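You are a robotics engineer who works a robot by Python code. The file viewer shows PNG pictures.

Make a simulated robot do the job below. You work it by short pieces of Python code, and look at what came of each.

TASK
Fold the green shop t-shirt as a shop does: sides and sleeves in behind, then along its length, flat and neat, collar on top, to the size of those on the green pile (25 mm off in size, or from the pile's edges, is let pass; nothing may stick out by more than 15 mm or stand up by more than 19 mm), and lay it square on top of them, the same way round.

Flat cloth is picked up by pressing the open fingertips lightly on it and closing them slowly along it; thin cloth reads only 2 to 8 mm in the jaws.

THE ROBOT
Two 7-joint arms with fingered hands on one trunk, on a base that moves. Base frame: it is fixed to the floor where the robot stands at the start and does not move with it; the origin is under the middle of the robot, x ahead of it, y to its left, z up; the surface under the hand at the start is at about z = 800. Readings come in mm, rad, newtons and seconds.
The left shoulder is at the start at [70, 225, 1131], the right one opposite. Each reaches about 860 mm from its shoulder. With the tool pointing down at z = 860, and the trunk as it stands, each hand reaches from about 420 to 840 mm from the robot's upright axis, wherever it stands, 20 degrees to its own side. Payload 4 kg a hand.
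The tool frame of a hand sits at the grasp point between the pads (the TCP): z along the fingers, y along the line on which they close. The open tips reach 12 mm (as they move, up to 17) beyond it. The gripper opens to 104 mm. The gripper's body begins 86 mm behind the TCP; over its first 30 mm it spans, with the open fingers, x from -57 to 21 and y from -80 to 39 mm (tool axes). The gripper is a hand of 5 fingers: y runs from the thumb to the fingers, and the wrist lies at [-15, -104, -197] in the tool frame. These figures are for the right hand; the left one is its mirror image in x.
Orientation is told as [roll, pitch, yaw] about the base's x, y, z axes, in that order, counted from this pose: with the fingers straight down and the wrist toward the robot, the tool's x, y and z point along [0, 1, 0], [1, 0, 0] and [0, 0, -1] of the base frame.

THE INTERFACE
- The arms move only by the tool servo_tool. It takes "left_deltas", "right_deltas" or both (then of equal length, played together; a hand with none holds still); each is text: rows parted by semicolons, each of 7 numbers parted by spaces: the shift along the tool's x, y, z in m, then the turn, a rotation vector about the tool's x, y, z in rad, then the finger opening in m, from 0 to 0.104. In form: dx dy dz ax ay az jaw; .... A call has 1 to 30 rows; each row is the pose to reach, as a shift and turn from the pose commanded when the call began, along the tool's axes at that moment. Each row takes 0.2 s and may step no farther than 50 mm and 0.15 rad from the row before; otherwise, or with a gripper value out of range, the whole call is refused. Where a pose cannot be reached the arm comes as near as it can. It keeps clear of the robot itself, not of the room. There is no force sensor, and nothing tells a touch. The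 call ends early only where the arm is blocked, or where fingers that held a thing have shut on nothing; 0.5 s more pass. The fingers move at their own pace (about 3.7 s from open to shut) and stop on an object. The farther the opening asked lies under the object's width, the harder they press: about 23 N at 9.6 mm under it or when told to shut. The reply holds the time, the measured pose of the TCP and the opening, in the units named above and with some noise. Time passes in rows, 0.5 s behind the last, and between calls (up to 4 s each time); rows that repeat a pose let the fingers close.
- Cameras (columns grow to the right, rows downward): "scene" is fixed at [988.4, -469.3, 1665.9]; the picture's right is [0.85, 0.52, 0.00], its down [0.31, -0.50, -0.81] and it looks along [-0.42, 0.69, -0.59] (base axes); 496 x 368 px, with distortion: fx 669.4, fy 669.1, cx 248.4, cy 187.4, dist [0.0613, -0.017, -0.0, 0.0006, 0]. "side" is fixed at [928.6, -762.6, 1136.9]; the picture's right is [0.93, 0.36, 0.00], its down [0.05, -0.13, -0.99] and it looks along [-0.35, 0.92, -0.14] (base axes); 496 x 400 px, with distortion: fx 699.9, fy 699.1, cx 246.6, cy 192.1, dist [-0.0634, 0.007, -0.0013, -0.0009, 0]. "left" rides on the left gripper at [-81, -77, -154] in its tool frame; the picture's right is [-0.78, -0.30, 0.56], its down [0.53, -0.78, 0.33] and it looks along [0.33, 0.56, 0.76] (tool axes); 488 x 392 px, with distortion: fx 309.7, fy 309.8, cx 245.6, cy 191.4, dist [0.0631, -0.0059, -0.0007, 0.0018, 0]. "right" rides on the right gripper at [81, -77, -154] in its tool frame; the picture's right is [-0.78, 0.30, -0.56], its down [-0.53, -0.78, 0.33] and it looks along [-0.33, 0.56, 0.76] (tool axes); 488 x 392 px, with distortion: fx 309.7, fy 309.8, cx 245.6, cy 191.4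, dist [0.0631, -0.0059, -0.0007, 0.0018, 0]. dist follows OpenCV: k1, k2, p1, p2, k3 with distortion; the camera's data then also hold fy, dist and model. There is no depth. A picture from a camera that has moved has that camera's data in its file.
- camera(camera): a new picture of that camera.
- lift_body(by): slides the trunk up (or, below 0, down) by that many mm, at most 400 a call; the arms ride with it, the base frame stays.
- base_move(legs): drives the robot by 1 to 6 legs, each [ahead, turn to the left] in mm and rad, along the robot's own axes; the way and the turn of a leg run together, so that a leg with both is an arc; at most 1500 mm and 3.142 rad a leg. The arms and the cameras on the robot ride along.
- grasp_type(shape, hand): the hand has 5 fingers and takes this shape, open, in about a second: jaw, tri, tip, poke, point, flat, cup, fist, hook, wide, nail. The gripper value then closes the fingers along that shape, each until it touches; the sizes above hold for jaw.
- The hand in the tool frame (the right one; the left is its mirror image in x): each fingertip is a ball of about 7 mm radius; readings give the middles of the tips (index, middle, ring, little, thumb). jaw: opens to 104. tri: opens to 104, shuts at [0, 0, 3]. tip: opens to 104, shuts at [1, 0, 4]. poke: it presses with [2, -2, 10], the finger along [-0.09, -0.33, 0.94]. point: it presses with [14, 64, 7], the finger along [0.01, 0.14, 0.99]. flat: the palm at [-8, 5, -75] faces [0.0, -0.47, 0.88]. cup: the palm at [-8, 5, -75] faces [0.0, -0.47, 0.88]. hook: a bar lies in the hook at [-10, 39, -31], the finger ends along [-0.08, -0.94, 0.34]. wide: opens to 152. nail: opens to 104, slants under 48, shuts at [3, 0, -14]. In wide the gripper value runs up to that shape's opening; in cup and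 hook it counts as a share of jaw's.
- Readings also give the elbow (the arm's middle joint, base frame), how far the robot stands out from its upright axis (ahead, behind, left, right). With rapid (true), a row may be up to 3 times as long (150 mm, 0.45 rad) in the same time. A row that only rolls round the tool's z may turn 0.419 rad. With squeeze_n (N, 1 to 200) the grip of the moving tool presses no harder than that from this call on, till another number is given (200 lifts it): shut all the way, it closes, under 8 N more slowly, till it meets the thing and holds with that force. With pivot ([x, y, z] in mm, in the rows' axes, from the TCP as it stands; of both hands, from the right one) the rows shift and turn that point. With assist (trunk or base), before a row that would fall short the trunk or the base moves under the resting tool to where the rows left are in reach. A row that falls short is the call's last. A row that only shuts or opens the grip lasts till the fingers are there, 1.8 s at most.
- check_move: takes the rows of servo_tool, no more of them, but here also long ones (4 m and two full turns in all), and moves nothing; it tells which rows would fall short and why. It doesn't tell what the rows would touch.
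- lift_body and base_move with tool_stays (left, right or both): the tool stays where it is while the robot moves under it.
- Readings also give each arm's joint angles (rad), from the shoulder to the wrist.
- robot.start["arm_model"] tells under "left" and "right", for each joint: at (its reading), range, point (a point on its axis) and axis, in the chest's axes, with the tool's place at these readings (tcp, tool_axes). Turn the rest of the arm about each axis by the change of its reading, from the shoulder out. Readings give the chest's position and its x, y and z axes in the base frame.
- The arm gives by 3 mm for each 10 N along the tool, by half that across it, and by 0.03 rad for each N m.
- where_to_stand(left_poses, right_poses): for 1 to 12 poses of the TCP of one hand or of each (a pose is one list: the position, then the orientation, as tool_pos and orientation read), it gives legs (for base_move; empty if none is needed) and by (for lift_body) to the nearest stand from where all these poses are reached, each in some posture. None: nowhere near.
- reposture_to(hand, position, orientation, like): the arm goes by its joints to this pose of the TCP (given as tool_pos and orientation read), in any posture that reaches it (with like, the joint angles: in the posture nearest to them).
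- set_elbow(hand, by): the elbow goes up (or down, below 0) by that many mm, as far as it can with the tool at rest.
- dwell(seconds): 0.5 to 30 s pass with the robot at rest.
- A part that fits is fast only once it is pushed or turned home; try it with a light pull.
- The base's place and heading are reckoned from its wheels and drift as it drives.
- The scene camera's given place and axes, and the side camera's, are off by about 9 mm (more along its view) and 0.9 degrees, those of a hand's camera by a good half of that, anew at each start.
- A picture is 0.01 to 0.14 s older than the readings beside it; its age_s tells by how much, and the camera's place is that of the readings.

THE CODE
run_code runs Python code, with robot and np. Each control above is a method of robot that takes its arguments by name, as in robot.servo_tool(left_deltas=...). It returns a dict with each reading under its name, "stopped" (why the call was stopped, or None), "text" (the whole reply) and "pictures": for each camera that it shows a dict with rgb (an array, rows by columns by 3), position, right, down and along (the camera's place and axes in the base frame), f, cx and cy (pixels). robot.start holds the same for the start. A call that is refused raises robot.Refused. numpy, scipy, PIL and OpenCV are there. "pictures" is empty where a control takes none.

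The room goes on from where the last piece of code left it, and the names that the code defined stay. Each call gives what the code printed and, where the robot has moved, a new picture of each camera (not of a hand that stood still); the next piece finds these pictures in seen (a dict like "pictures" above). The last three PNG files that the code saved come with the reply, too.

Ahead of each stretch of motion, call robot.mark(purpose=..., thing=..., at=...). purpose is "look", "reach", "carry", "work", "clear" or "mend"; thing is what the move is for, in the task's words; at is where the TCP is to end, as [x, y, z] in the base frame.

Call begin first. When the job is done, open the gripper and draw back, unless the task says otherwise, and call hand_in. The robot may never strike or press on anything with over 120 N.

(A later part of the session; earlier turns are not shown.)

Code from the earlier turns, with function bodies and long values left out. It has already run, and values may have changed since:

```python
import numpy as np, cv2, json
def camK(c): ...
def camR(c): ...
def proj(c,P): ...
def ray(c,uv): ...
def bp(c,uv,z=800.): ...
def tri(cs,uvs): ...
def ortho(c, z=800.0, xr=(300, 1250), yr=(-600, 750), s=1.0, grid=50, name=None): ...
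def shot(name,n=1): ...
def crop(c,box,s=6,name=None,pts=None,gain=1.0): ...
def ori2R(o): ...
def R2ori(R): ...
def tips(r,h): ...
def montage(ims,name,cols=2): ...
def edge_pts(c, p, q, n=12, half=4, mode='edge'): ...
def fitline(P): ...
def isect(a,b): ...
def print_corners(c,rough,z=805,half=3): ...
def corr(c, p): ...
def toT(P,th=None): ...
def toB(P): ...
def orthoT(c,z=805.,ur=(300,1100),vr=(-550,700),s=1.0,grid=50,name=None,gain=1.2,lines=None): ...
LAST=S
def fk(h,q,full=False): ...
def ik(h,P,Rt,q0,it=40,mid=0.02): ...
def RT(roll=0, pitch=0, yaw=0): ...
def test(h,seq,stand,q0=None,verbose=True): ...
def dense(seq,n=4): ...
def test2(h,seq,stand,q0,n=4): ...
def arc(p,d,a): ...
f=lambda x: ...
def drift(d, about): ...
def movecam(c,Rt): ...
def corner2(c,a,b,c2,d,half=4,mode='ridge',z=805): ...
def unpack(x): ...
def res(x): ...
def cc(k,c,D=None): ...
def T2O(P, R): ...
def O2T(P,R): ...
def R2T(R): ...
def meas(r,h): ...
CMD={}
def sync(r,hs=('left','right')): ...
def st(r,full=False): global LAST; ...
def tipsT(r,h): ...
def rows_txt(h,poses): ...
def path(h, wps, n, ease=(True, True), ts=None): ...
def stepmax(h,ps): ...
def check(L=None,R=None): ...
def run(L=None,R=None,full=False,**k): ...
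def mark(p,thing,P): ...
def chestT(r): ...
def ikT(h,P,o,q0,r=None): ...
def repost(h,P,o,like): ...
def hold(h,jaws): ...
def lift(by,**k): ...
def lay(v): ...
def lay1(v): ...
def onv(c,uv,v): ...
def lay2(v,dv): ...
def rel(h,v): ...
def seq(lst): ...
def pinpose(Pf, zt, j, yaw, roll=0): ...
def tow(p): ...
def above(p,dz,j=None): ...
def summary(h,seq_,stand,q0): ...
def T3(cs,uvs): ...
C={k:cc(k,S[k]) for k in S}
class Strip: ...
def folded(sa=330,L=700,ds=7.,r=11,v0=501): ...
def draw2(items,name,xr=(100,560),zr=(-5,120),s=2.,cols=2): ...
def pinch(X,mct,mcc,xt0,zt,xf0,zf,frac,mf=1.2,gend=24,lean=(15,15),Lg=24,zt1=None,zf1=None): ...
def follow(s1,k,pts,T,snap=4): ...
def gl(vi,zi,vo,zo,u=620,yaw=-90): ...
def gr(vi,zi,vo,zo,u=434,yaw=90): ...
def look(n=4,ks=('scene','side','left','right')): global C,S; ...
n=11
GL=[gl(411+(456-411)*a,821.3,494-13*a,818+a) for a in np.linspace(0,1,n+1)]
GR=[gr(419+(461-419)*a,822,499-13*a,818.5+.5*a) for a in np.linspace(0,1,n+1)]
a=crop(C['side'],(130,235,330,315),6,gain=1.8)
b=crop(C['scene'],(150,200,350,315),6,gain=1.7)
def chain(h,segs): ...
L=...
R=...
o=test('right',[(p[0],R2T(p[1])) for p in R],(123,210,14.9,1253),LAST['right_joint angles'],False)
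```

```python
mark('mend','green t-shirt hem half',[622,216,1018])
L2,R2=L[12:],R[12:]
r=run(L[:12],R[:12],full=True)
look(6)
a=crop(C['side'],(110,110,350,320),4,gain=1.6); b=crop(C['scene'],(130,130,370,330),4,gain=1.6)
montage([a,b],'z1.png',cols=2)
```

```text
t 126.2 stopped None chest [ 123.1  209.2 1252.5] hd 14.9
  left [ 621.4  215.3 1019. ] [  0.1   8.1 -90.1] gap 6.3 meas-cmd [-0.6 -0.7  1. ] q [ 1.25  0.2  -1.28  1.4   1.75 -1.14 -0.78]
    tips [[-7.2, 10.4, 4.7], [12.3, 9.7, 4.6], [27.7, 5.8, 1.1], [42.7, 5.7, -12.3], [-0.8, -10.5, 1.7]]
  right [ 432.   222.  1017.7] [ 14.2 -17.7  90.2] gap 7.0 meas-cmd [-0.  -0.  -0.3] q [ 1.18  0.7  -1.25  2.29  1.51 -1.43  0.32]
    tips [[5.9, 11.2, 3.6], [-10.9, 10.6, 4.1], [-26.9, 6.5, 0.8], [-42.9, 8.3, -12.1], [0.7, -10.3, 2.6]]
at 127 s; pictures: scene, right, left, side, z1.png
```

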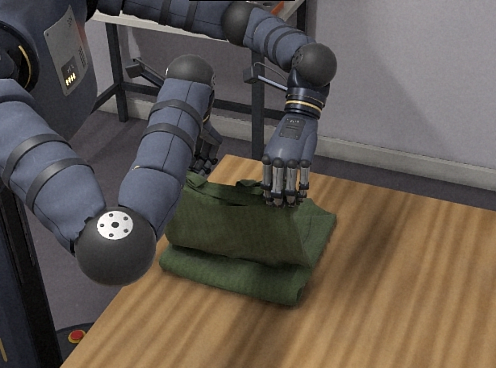

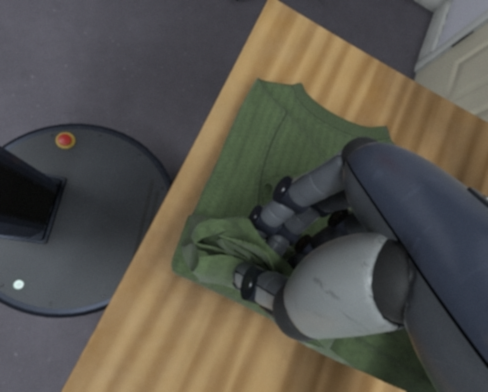

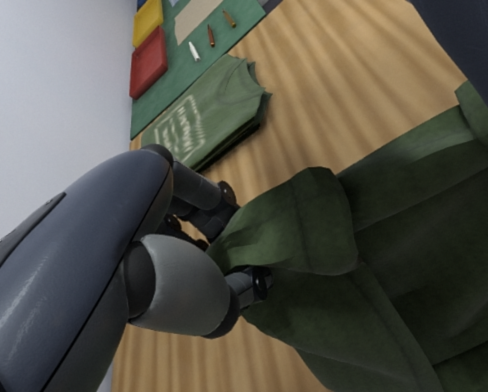

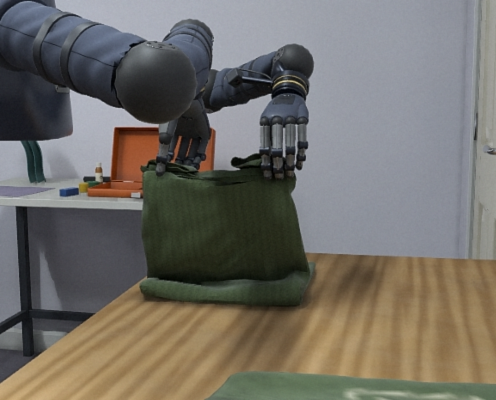

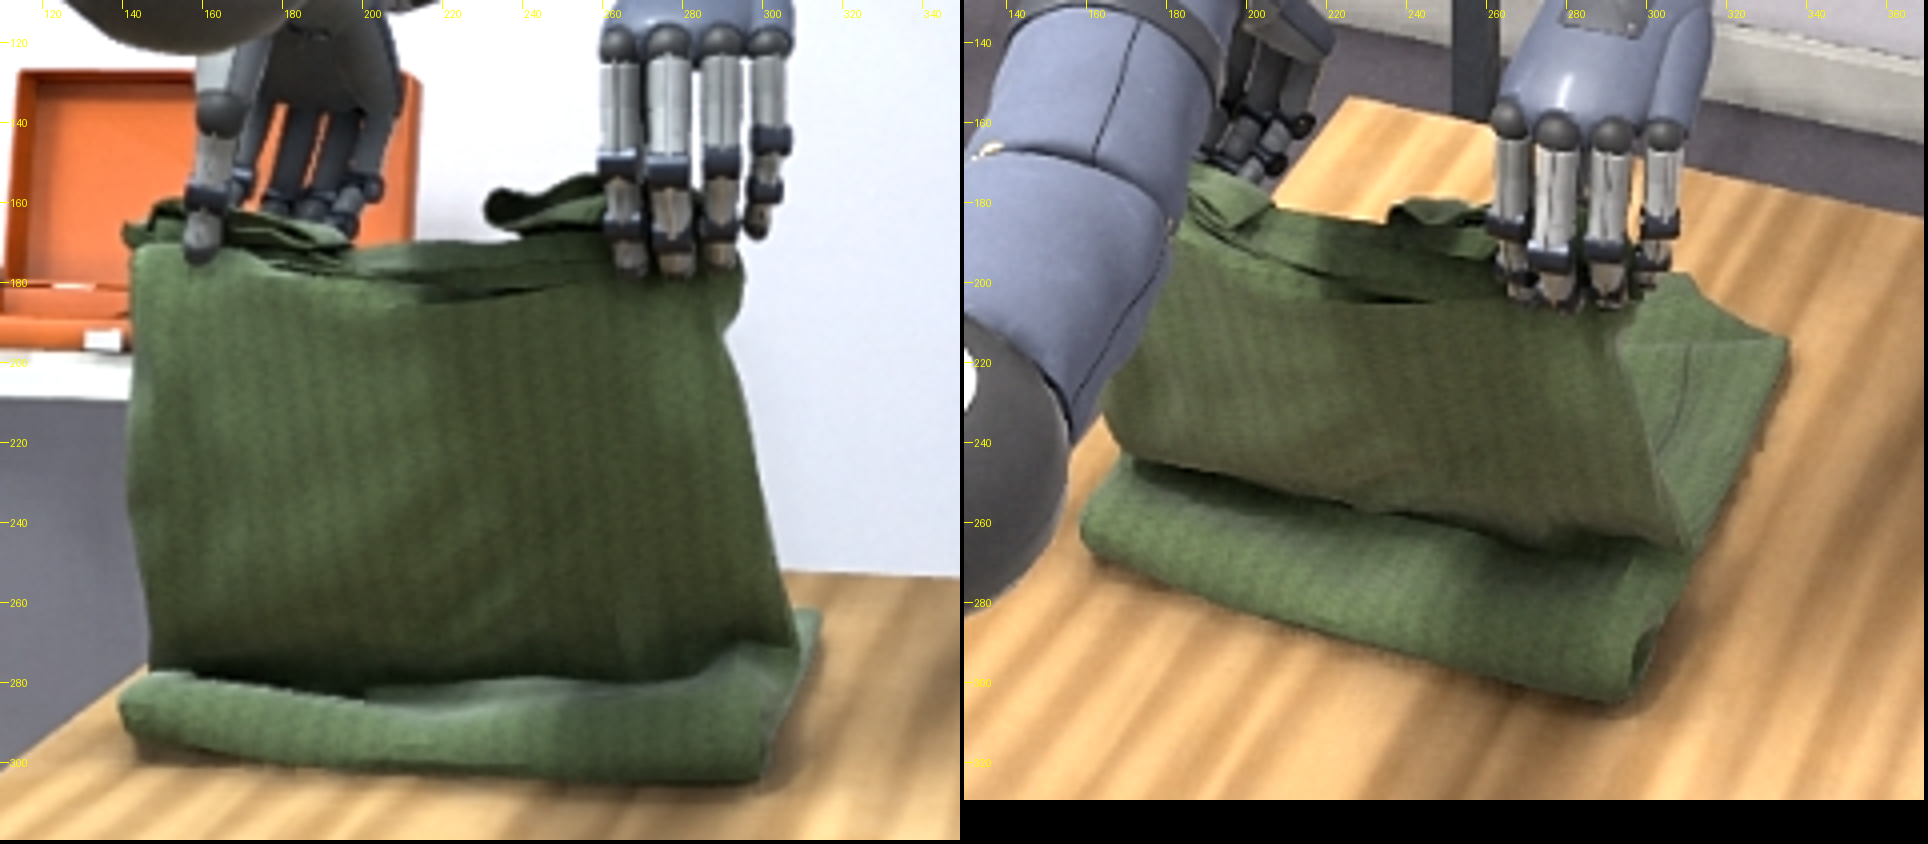

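```python
T3(['scene','side'],[(311,267),(308,270)])
T3(['scene','side'],[(295.5,304),(299.5,303)])
T3(['scene','side'],[(297,291),(299.5,287)])
T3(['scene','side'],[(159,261),(139.5,286)])
for p in [(301,83),(388,127),(259,79)]: print(toT(bp(C['right'],[p],804)).round(1))
print(toT(bp(C['scene'],[(310,197.5),(335,215)],804)).round(1))
montage([orthoT(C[k],812,(330,730),(120,560),2.0,gain=1.3) for k in('scene','right')],'ortho.png',cols=2)
montage([crop(C['left'],(130,100,488,392),3,gain=2.2),crop(C['right'],(130,60,430,392),3,gain=1.7)],'z2.png',cols=1)
```

```text
[677.2 255.5 849.9] [[-0.2, -0.1], [0.2, 0.0]]
[669.6 196.6 808.9] [[0.2, 0.1], [-0.3, -0.1]]
[668.6 204.3 833.6] [[0.1, 0.0], [-0.1, -0.0]]
[397.6 196.3 822.8] [[-0.2, -0.1], [0.3, 0.1]]
[[452.8 506.2 804. ]]
[[605.1 512.5 804. ]]
[[394.6 477.7 804. ]]
[[596.8 515.8 804. ]
 [664.  475.8 804. ]]
at 127 s; pictures: ortho.png, z2.png
```

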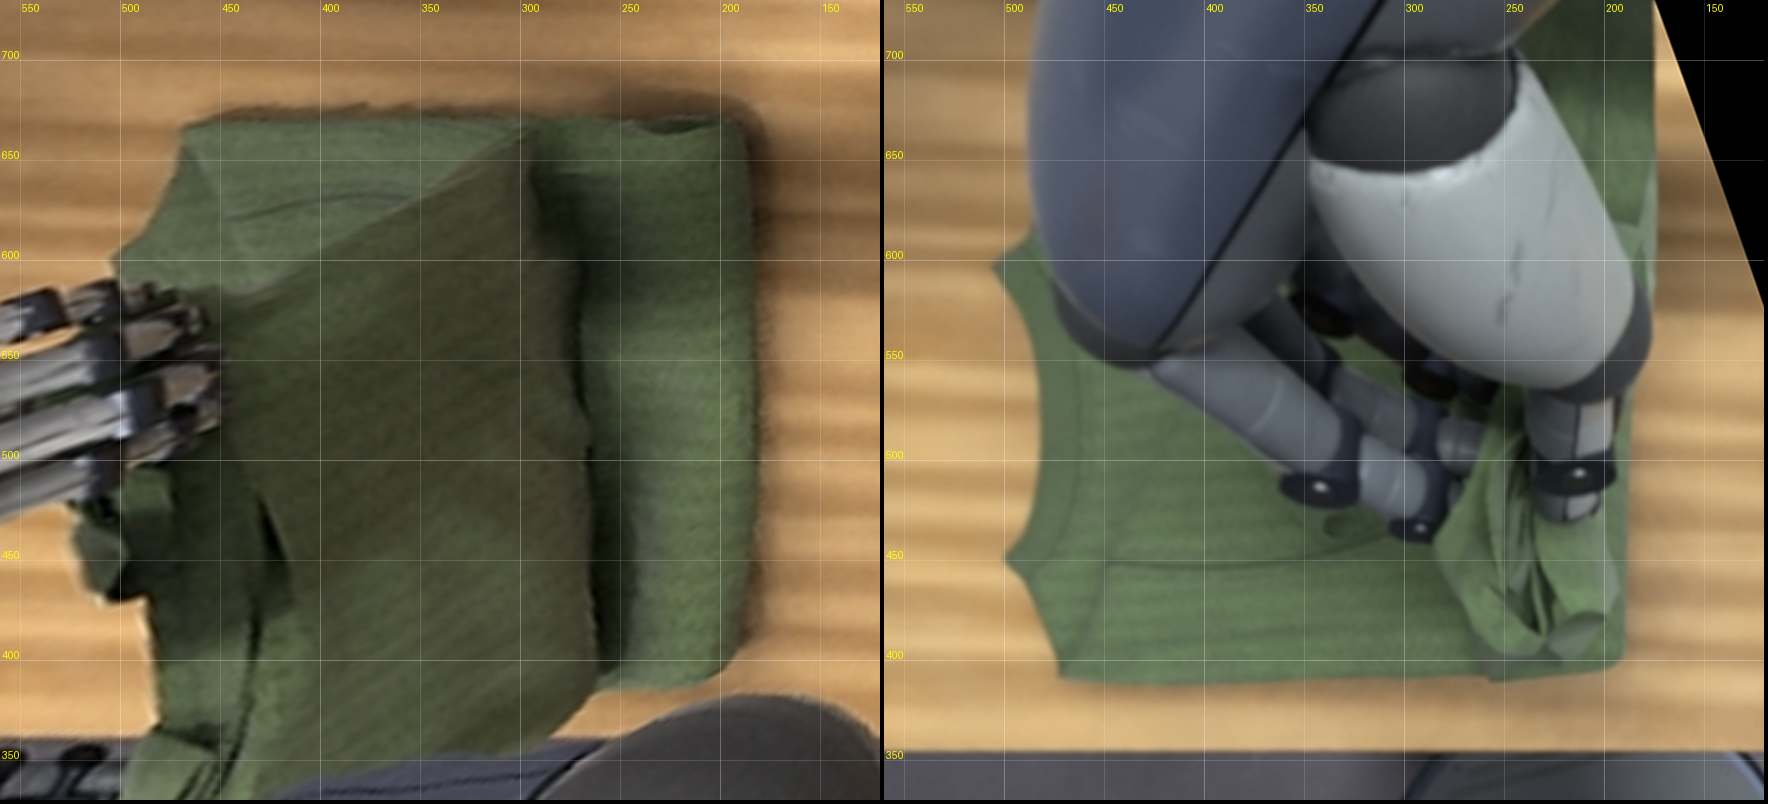

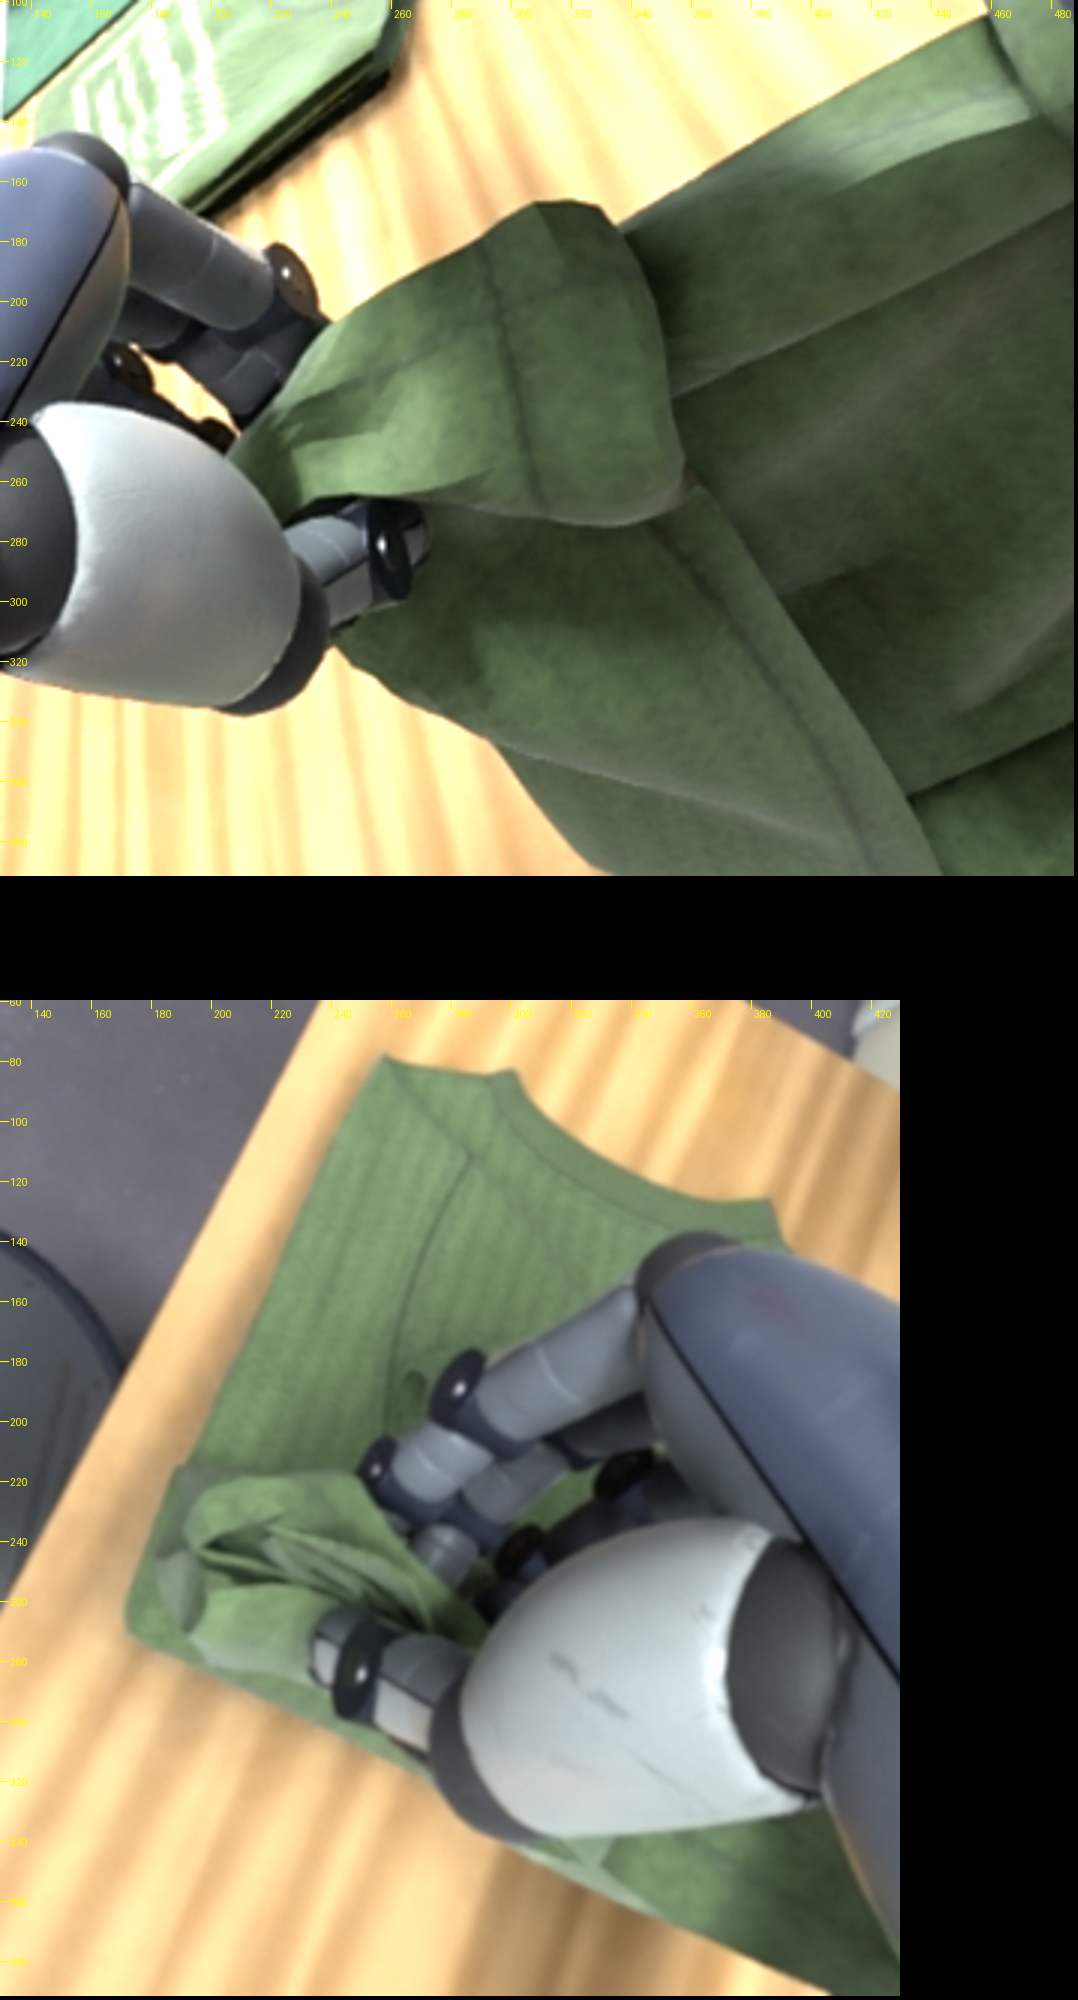

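```python
L=chain('left',[([((622,194,1042),(0,9,-90),0)],3,(True,True)),
                ([((622,290,965),(0,6,-90),0),((622,385,880),(0,3,-90),0)],10,(True,True))])
R=chain('right',[([((432,200,1042),(16,-21,90),0)],3,(True,True)),
                ([((432,296,965),(9,-11,90),0),((432,391,880),(3,-4,90),0)],10,(True,True))])
kw={h+'_deltas':rows_txt(h,p) for h,p in(('left',L),('right',R))}
txt=robot.check_move(**kw)['text']; print(txt[:60],stepmax('left',L),stepmax('right',R))
if txt.startswith('every row'):
    mark('mend','green t-shirt hem half',[622,385,880])
    r=run(L,R,full=True)
    look(6)
    a=crop(C['side'],(110,190,350,320),4,gain=1.6); b=crop(C['scene'],(130,150,370,330),4,gain=1.6)
    montage([a,b],'z1.png',cols=2)
    montage([orthoT(C[k],812,(330,730),(120,560),2.0,gain=1.3) for k in('scene','right','left')],'ortho.png',cols=2)
```

```text
every row is in reach
left fingertips at the last pose, as n (np.float64(35.82864167440735), np.float64(0.0151714831457775)) (np.float64(36.78137377958234), np.float64(0.059271924288049206))
t 129.7 stopped None chest [ 123.1  209.8 1253.7] hd 14.9
  left [622.2 385.  880.1] [  0.3   3.  -90. ] gap 5.9 meas-cmd [0.2 0.  0.1] q [ 1.06  0.46 -1.29  1.28  1.77 -1.16 -1.22]
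    tips [[-7.2, 10.4, 4.7], [12.3, 9.7, 4.6], [27.1, 4.5, 1.6], [42.0, 6.4, -12.3], [-0.8, -10.5, 1.7]]
  right [431.2 391.3 880.1] [ 3.2 -4.1 89.9] gap 3.7 meas-cmd [-0.8  0.3  0.1] q [ 0.93  0.31 -1.48  1.93  0.86 -1.1   0.3 ]
    tips [[5.9, 12.1, 3.9], [-10.9, 10.6, 4.1], [-27.9, 5.7, 0.9], [-43.2, 6.0, -12.0], [0.5, -8.8, 3.0]]
at 130 s; pictures: scene, right, left, side, z1.png, ortho.png
```

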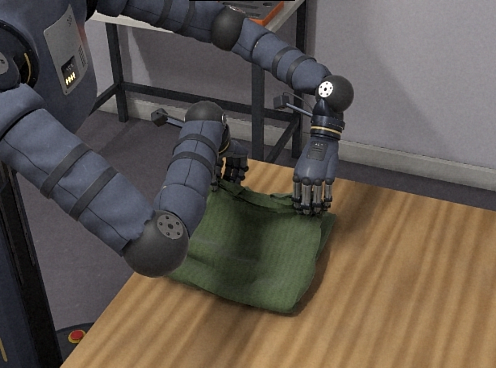

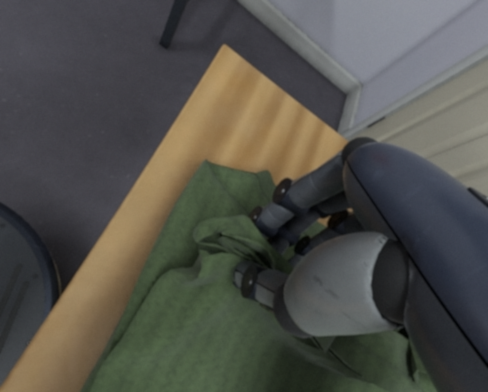

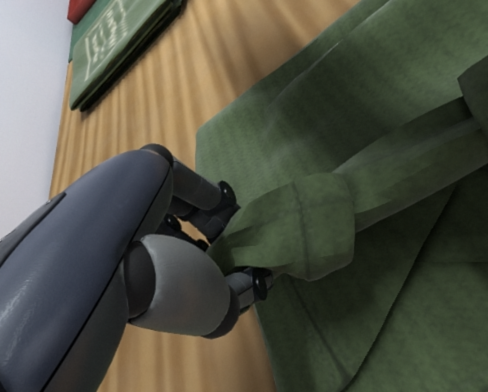

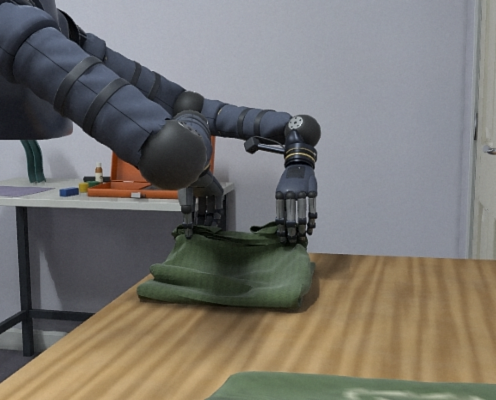

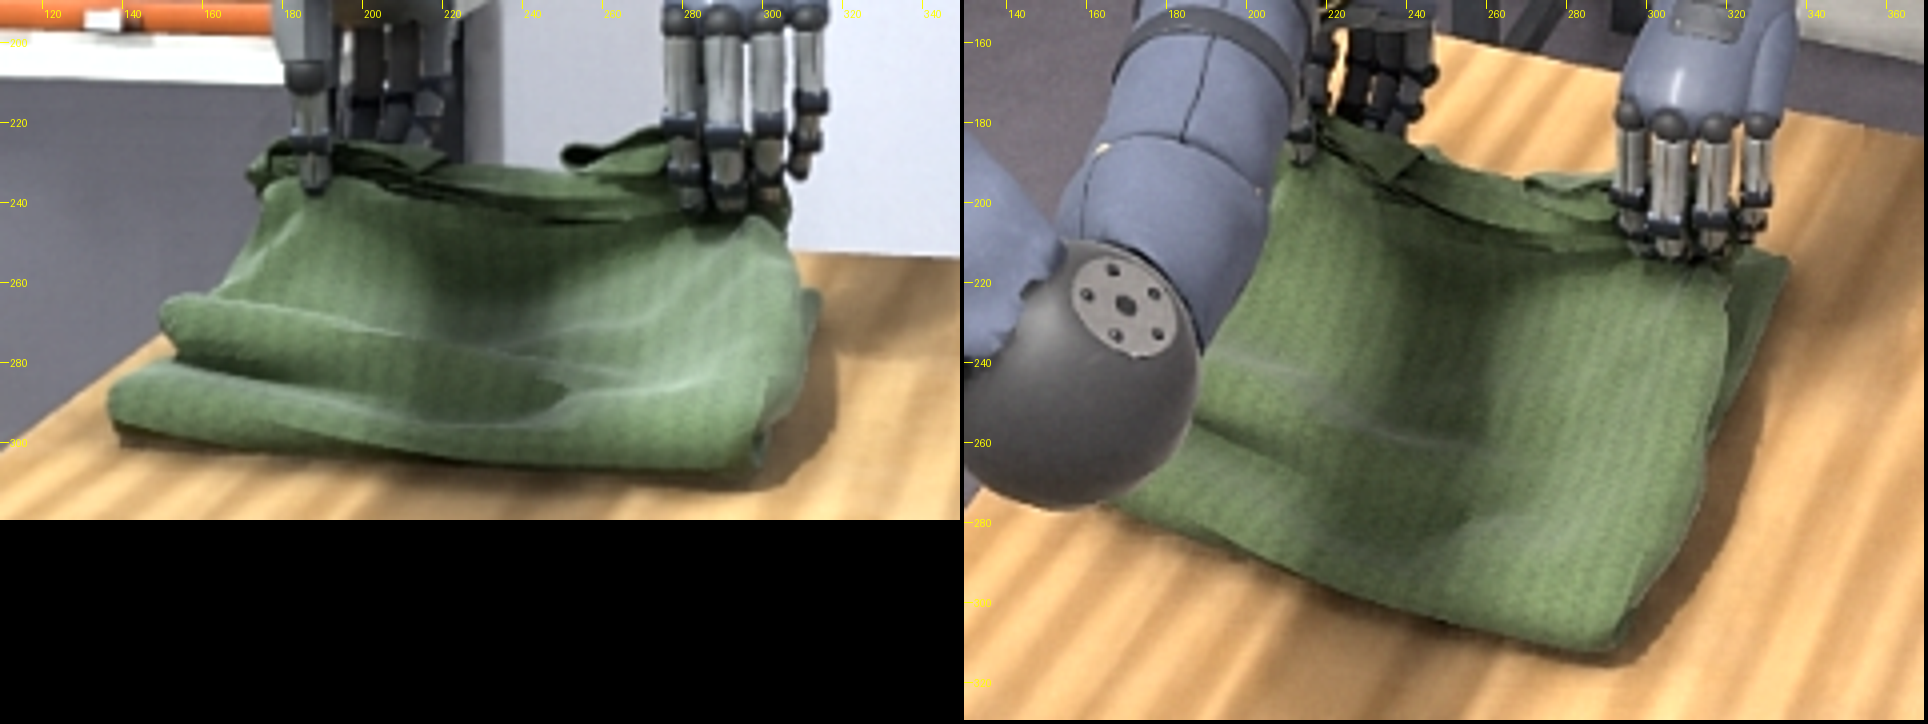

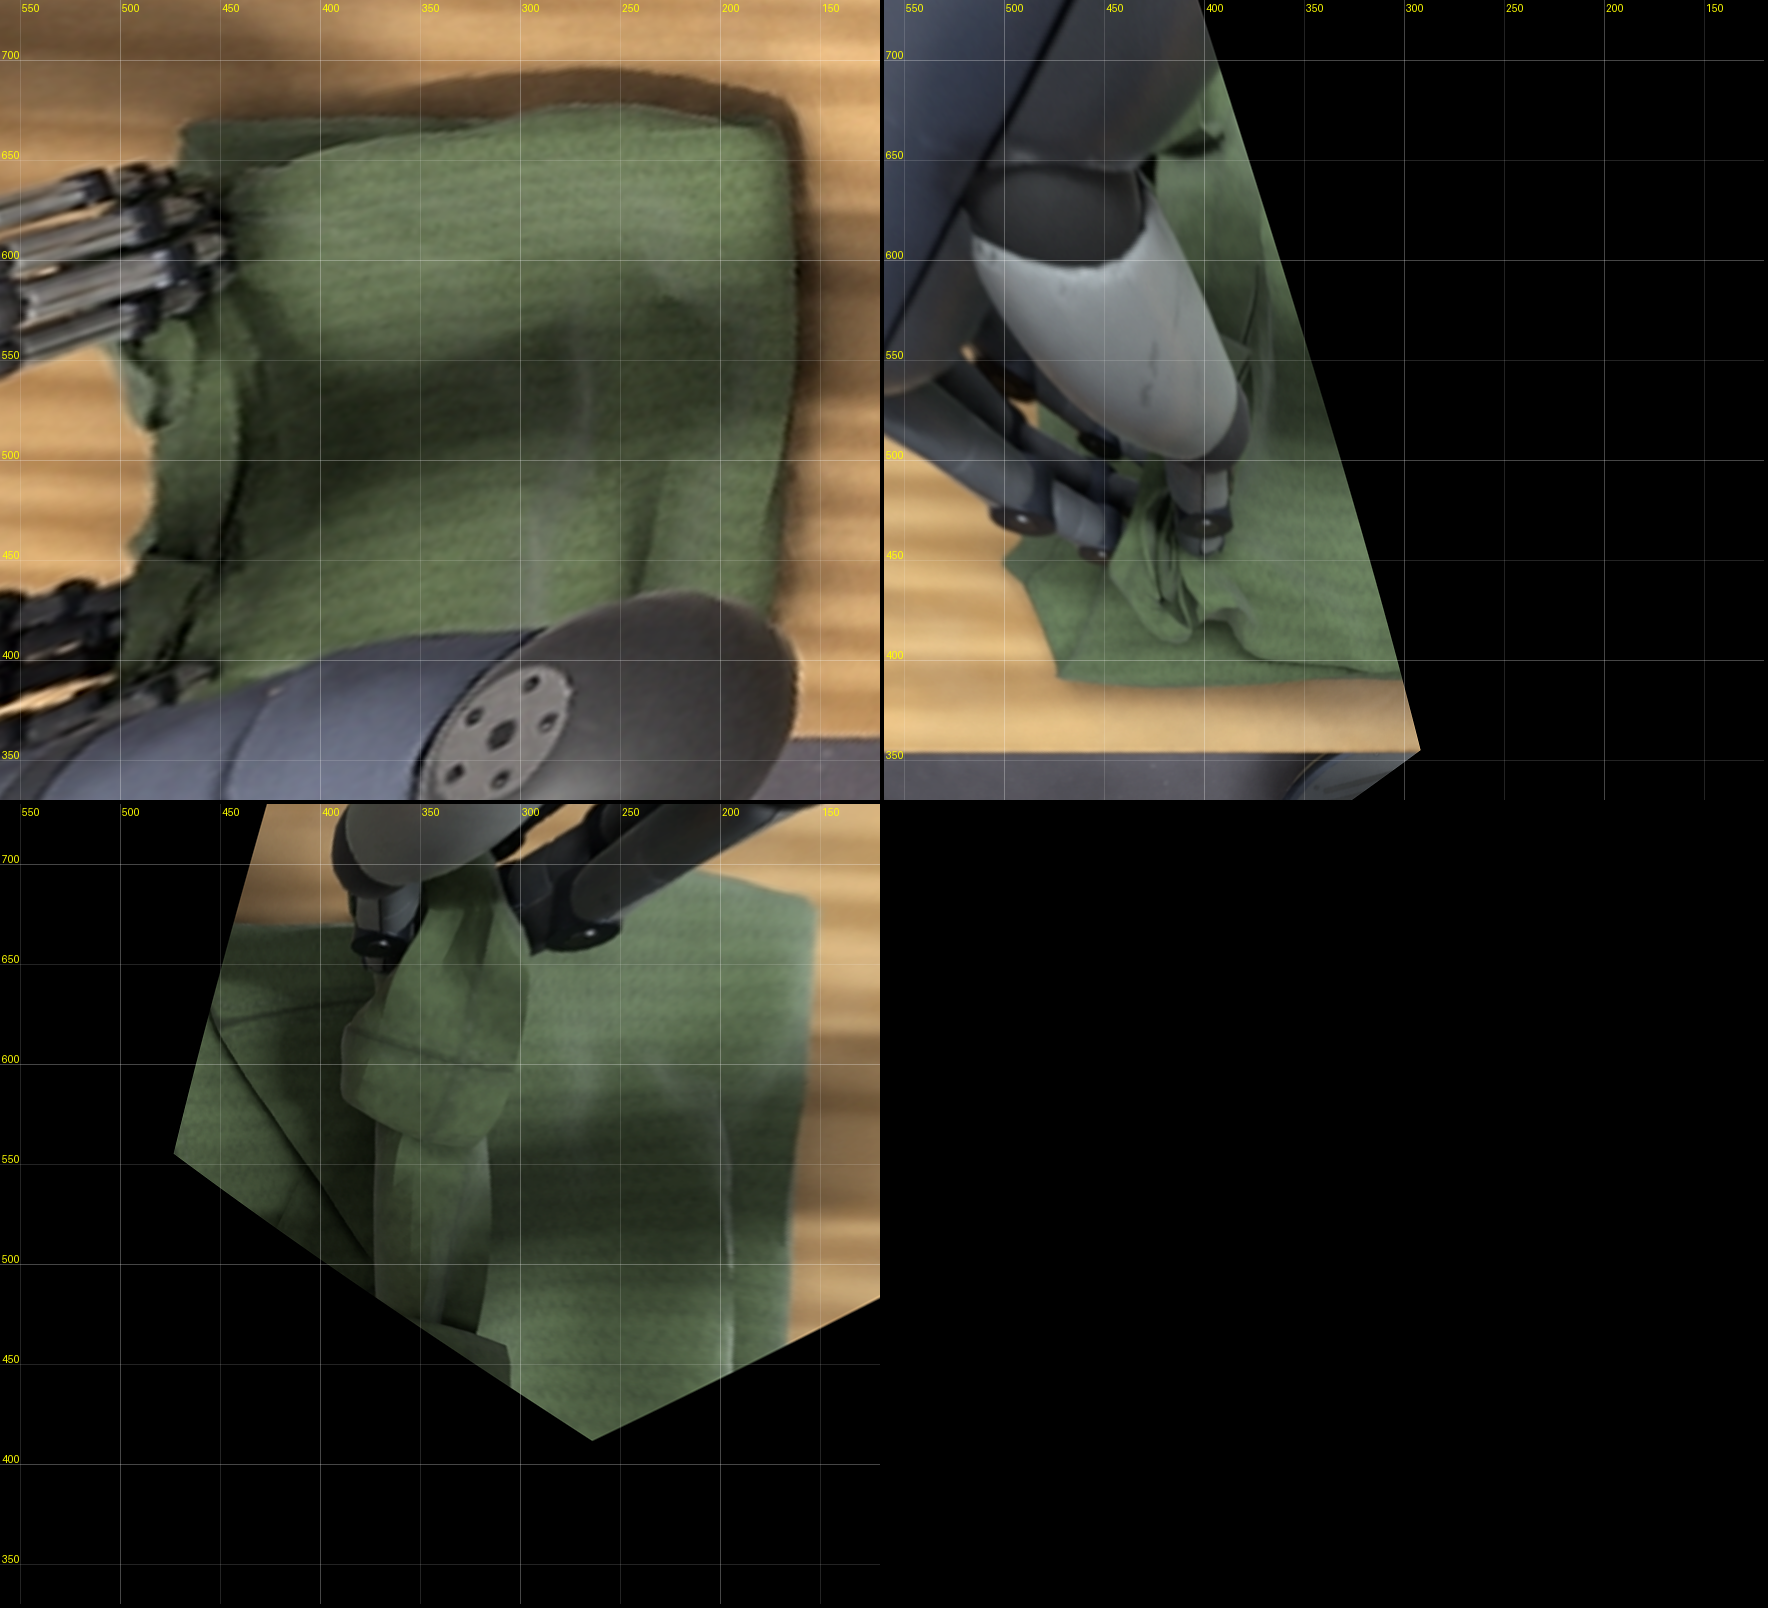

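```python
L=path('left',[((623,413,853),(0,2,-90),0),((623,428,828),(0,1,-90),0)],5)
R=path('right',[((431,420,853),(1,-2,90),0),((431,435,828),(0,-1,90),0)],5)
mark('mend','green t-shirt hem half',[623,428,828])
r=run(L,R,full=True)
look(6)
a=crop(C['side'],(110,210,350,320),6,gain=1.6); b=crop(C['scene'],(130,170,370,330),6,gain=1.6)
montage([a,b],'z1.png',cols=1)
montage([orthoT(C[k],812,(330,730),(120,560),2.0,gain=1.3) for k in('scene','right','left')],'ortho.png',cols=2)
```

```text
t 131.1 stopped None chest [ 122.7  209.1 1253.8] hd 14.9
  left [622.8 426.6 829.2] [  0.1   1.2 -90.2] gap 5.9 meas-cmd [-0.2 -1.4  1.2] q [ 1.    0.46 -1.28  1.13  1.77 -1.18 -1.38]
    tips [[-6.4, 9.7, 4.6], [12.3, 9.7, 4.6], [27.1, 4.5, 1.6], [42.0, 6.4, -12.3], [-0.8, -10.5, 1.7]]
  right [430.2 435.2 828.9] [ 0.2 -0.9 89.9] gap 3.7 meas-cmd [-0.8  0.2  0.9] q [ 0.85  0.2  -1.53  1.74  0.7  -0.97  0.26]
    tips [[5.9, 12.1, 3.9], [-10.9, 10.6, 4.1], [-27.9, 5.7, 0.9], [-43.2, 6.0, -12.0], [0.5, -8.8, 3.0]]
at 131 s; pictures: scene, right, left, side, z1.png, ortho.png
```

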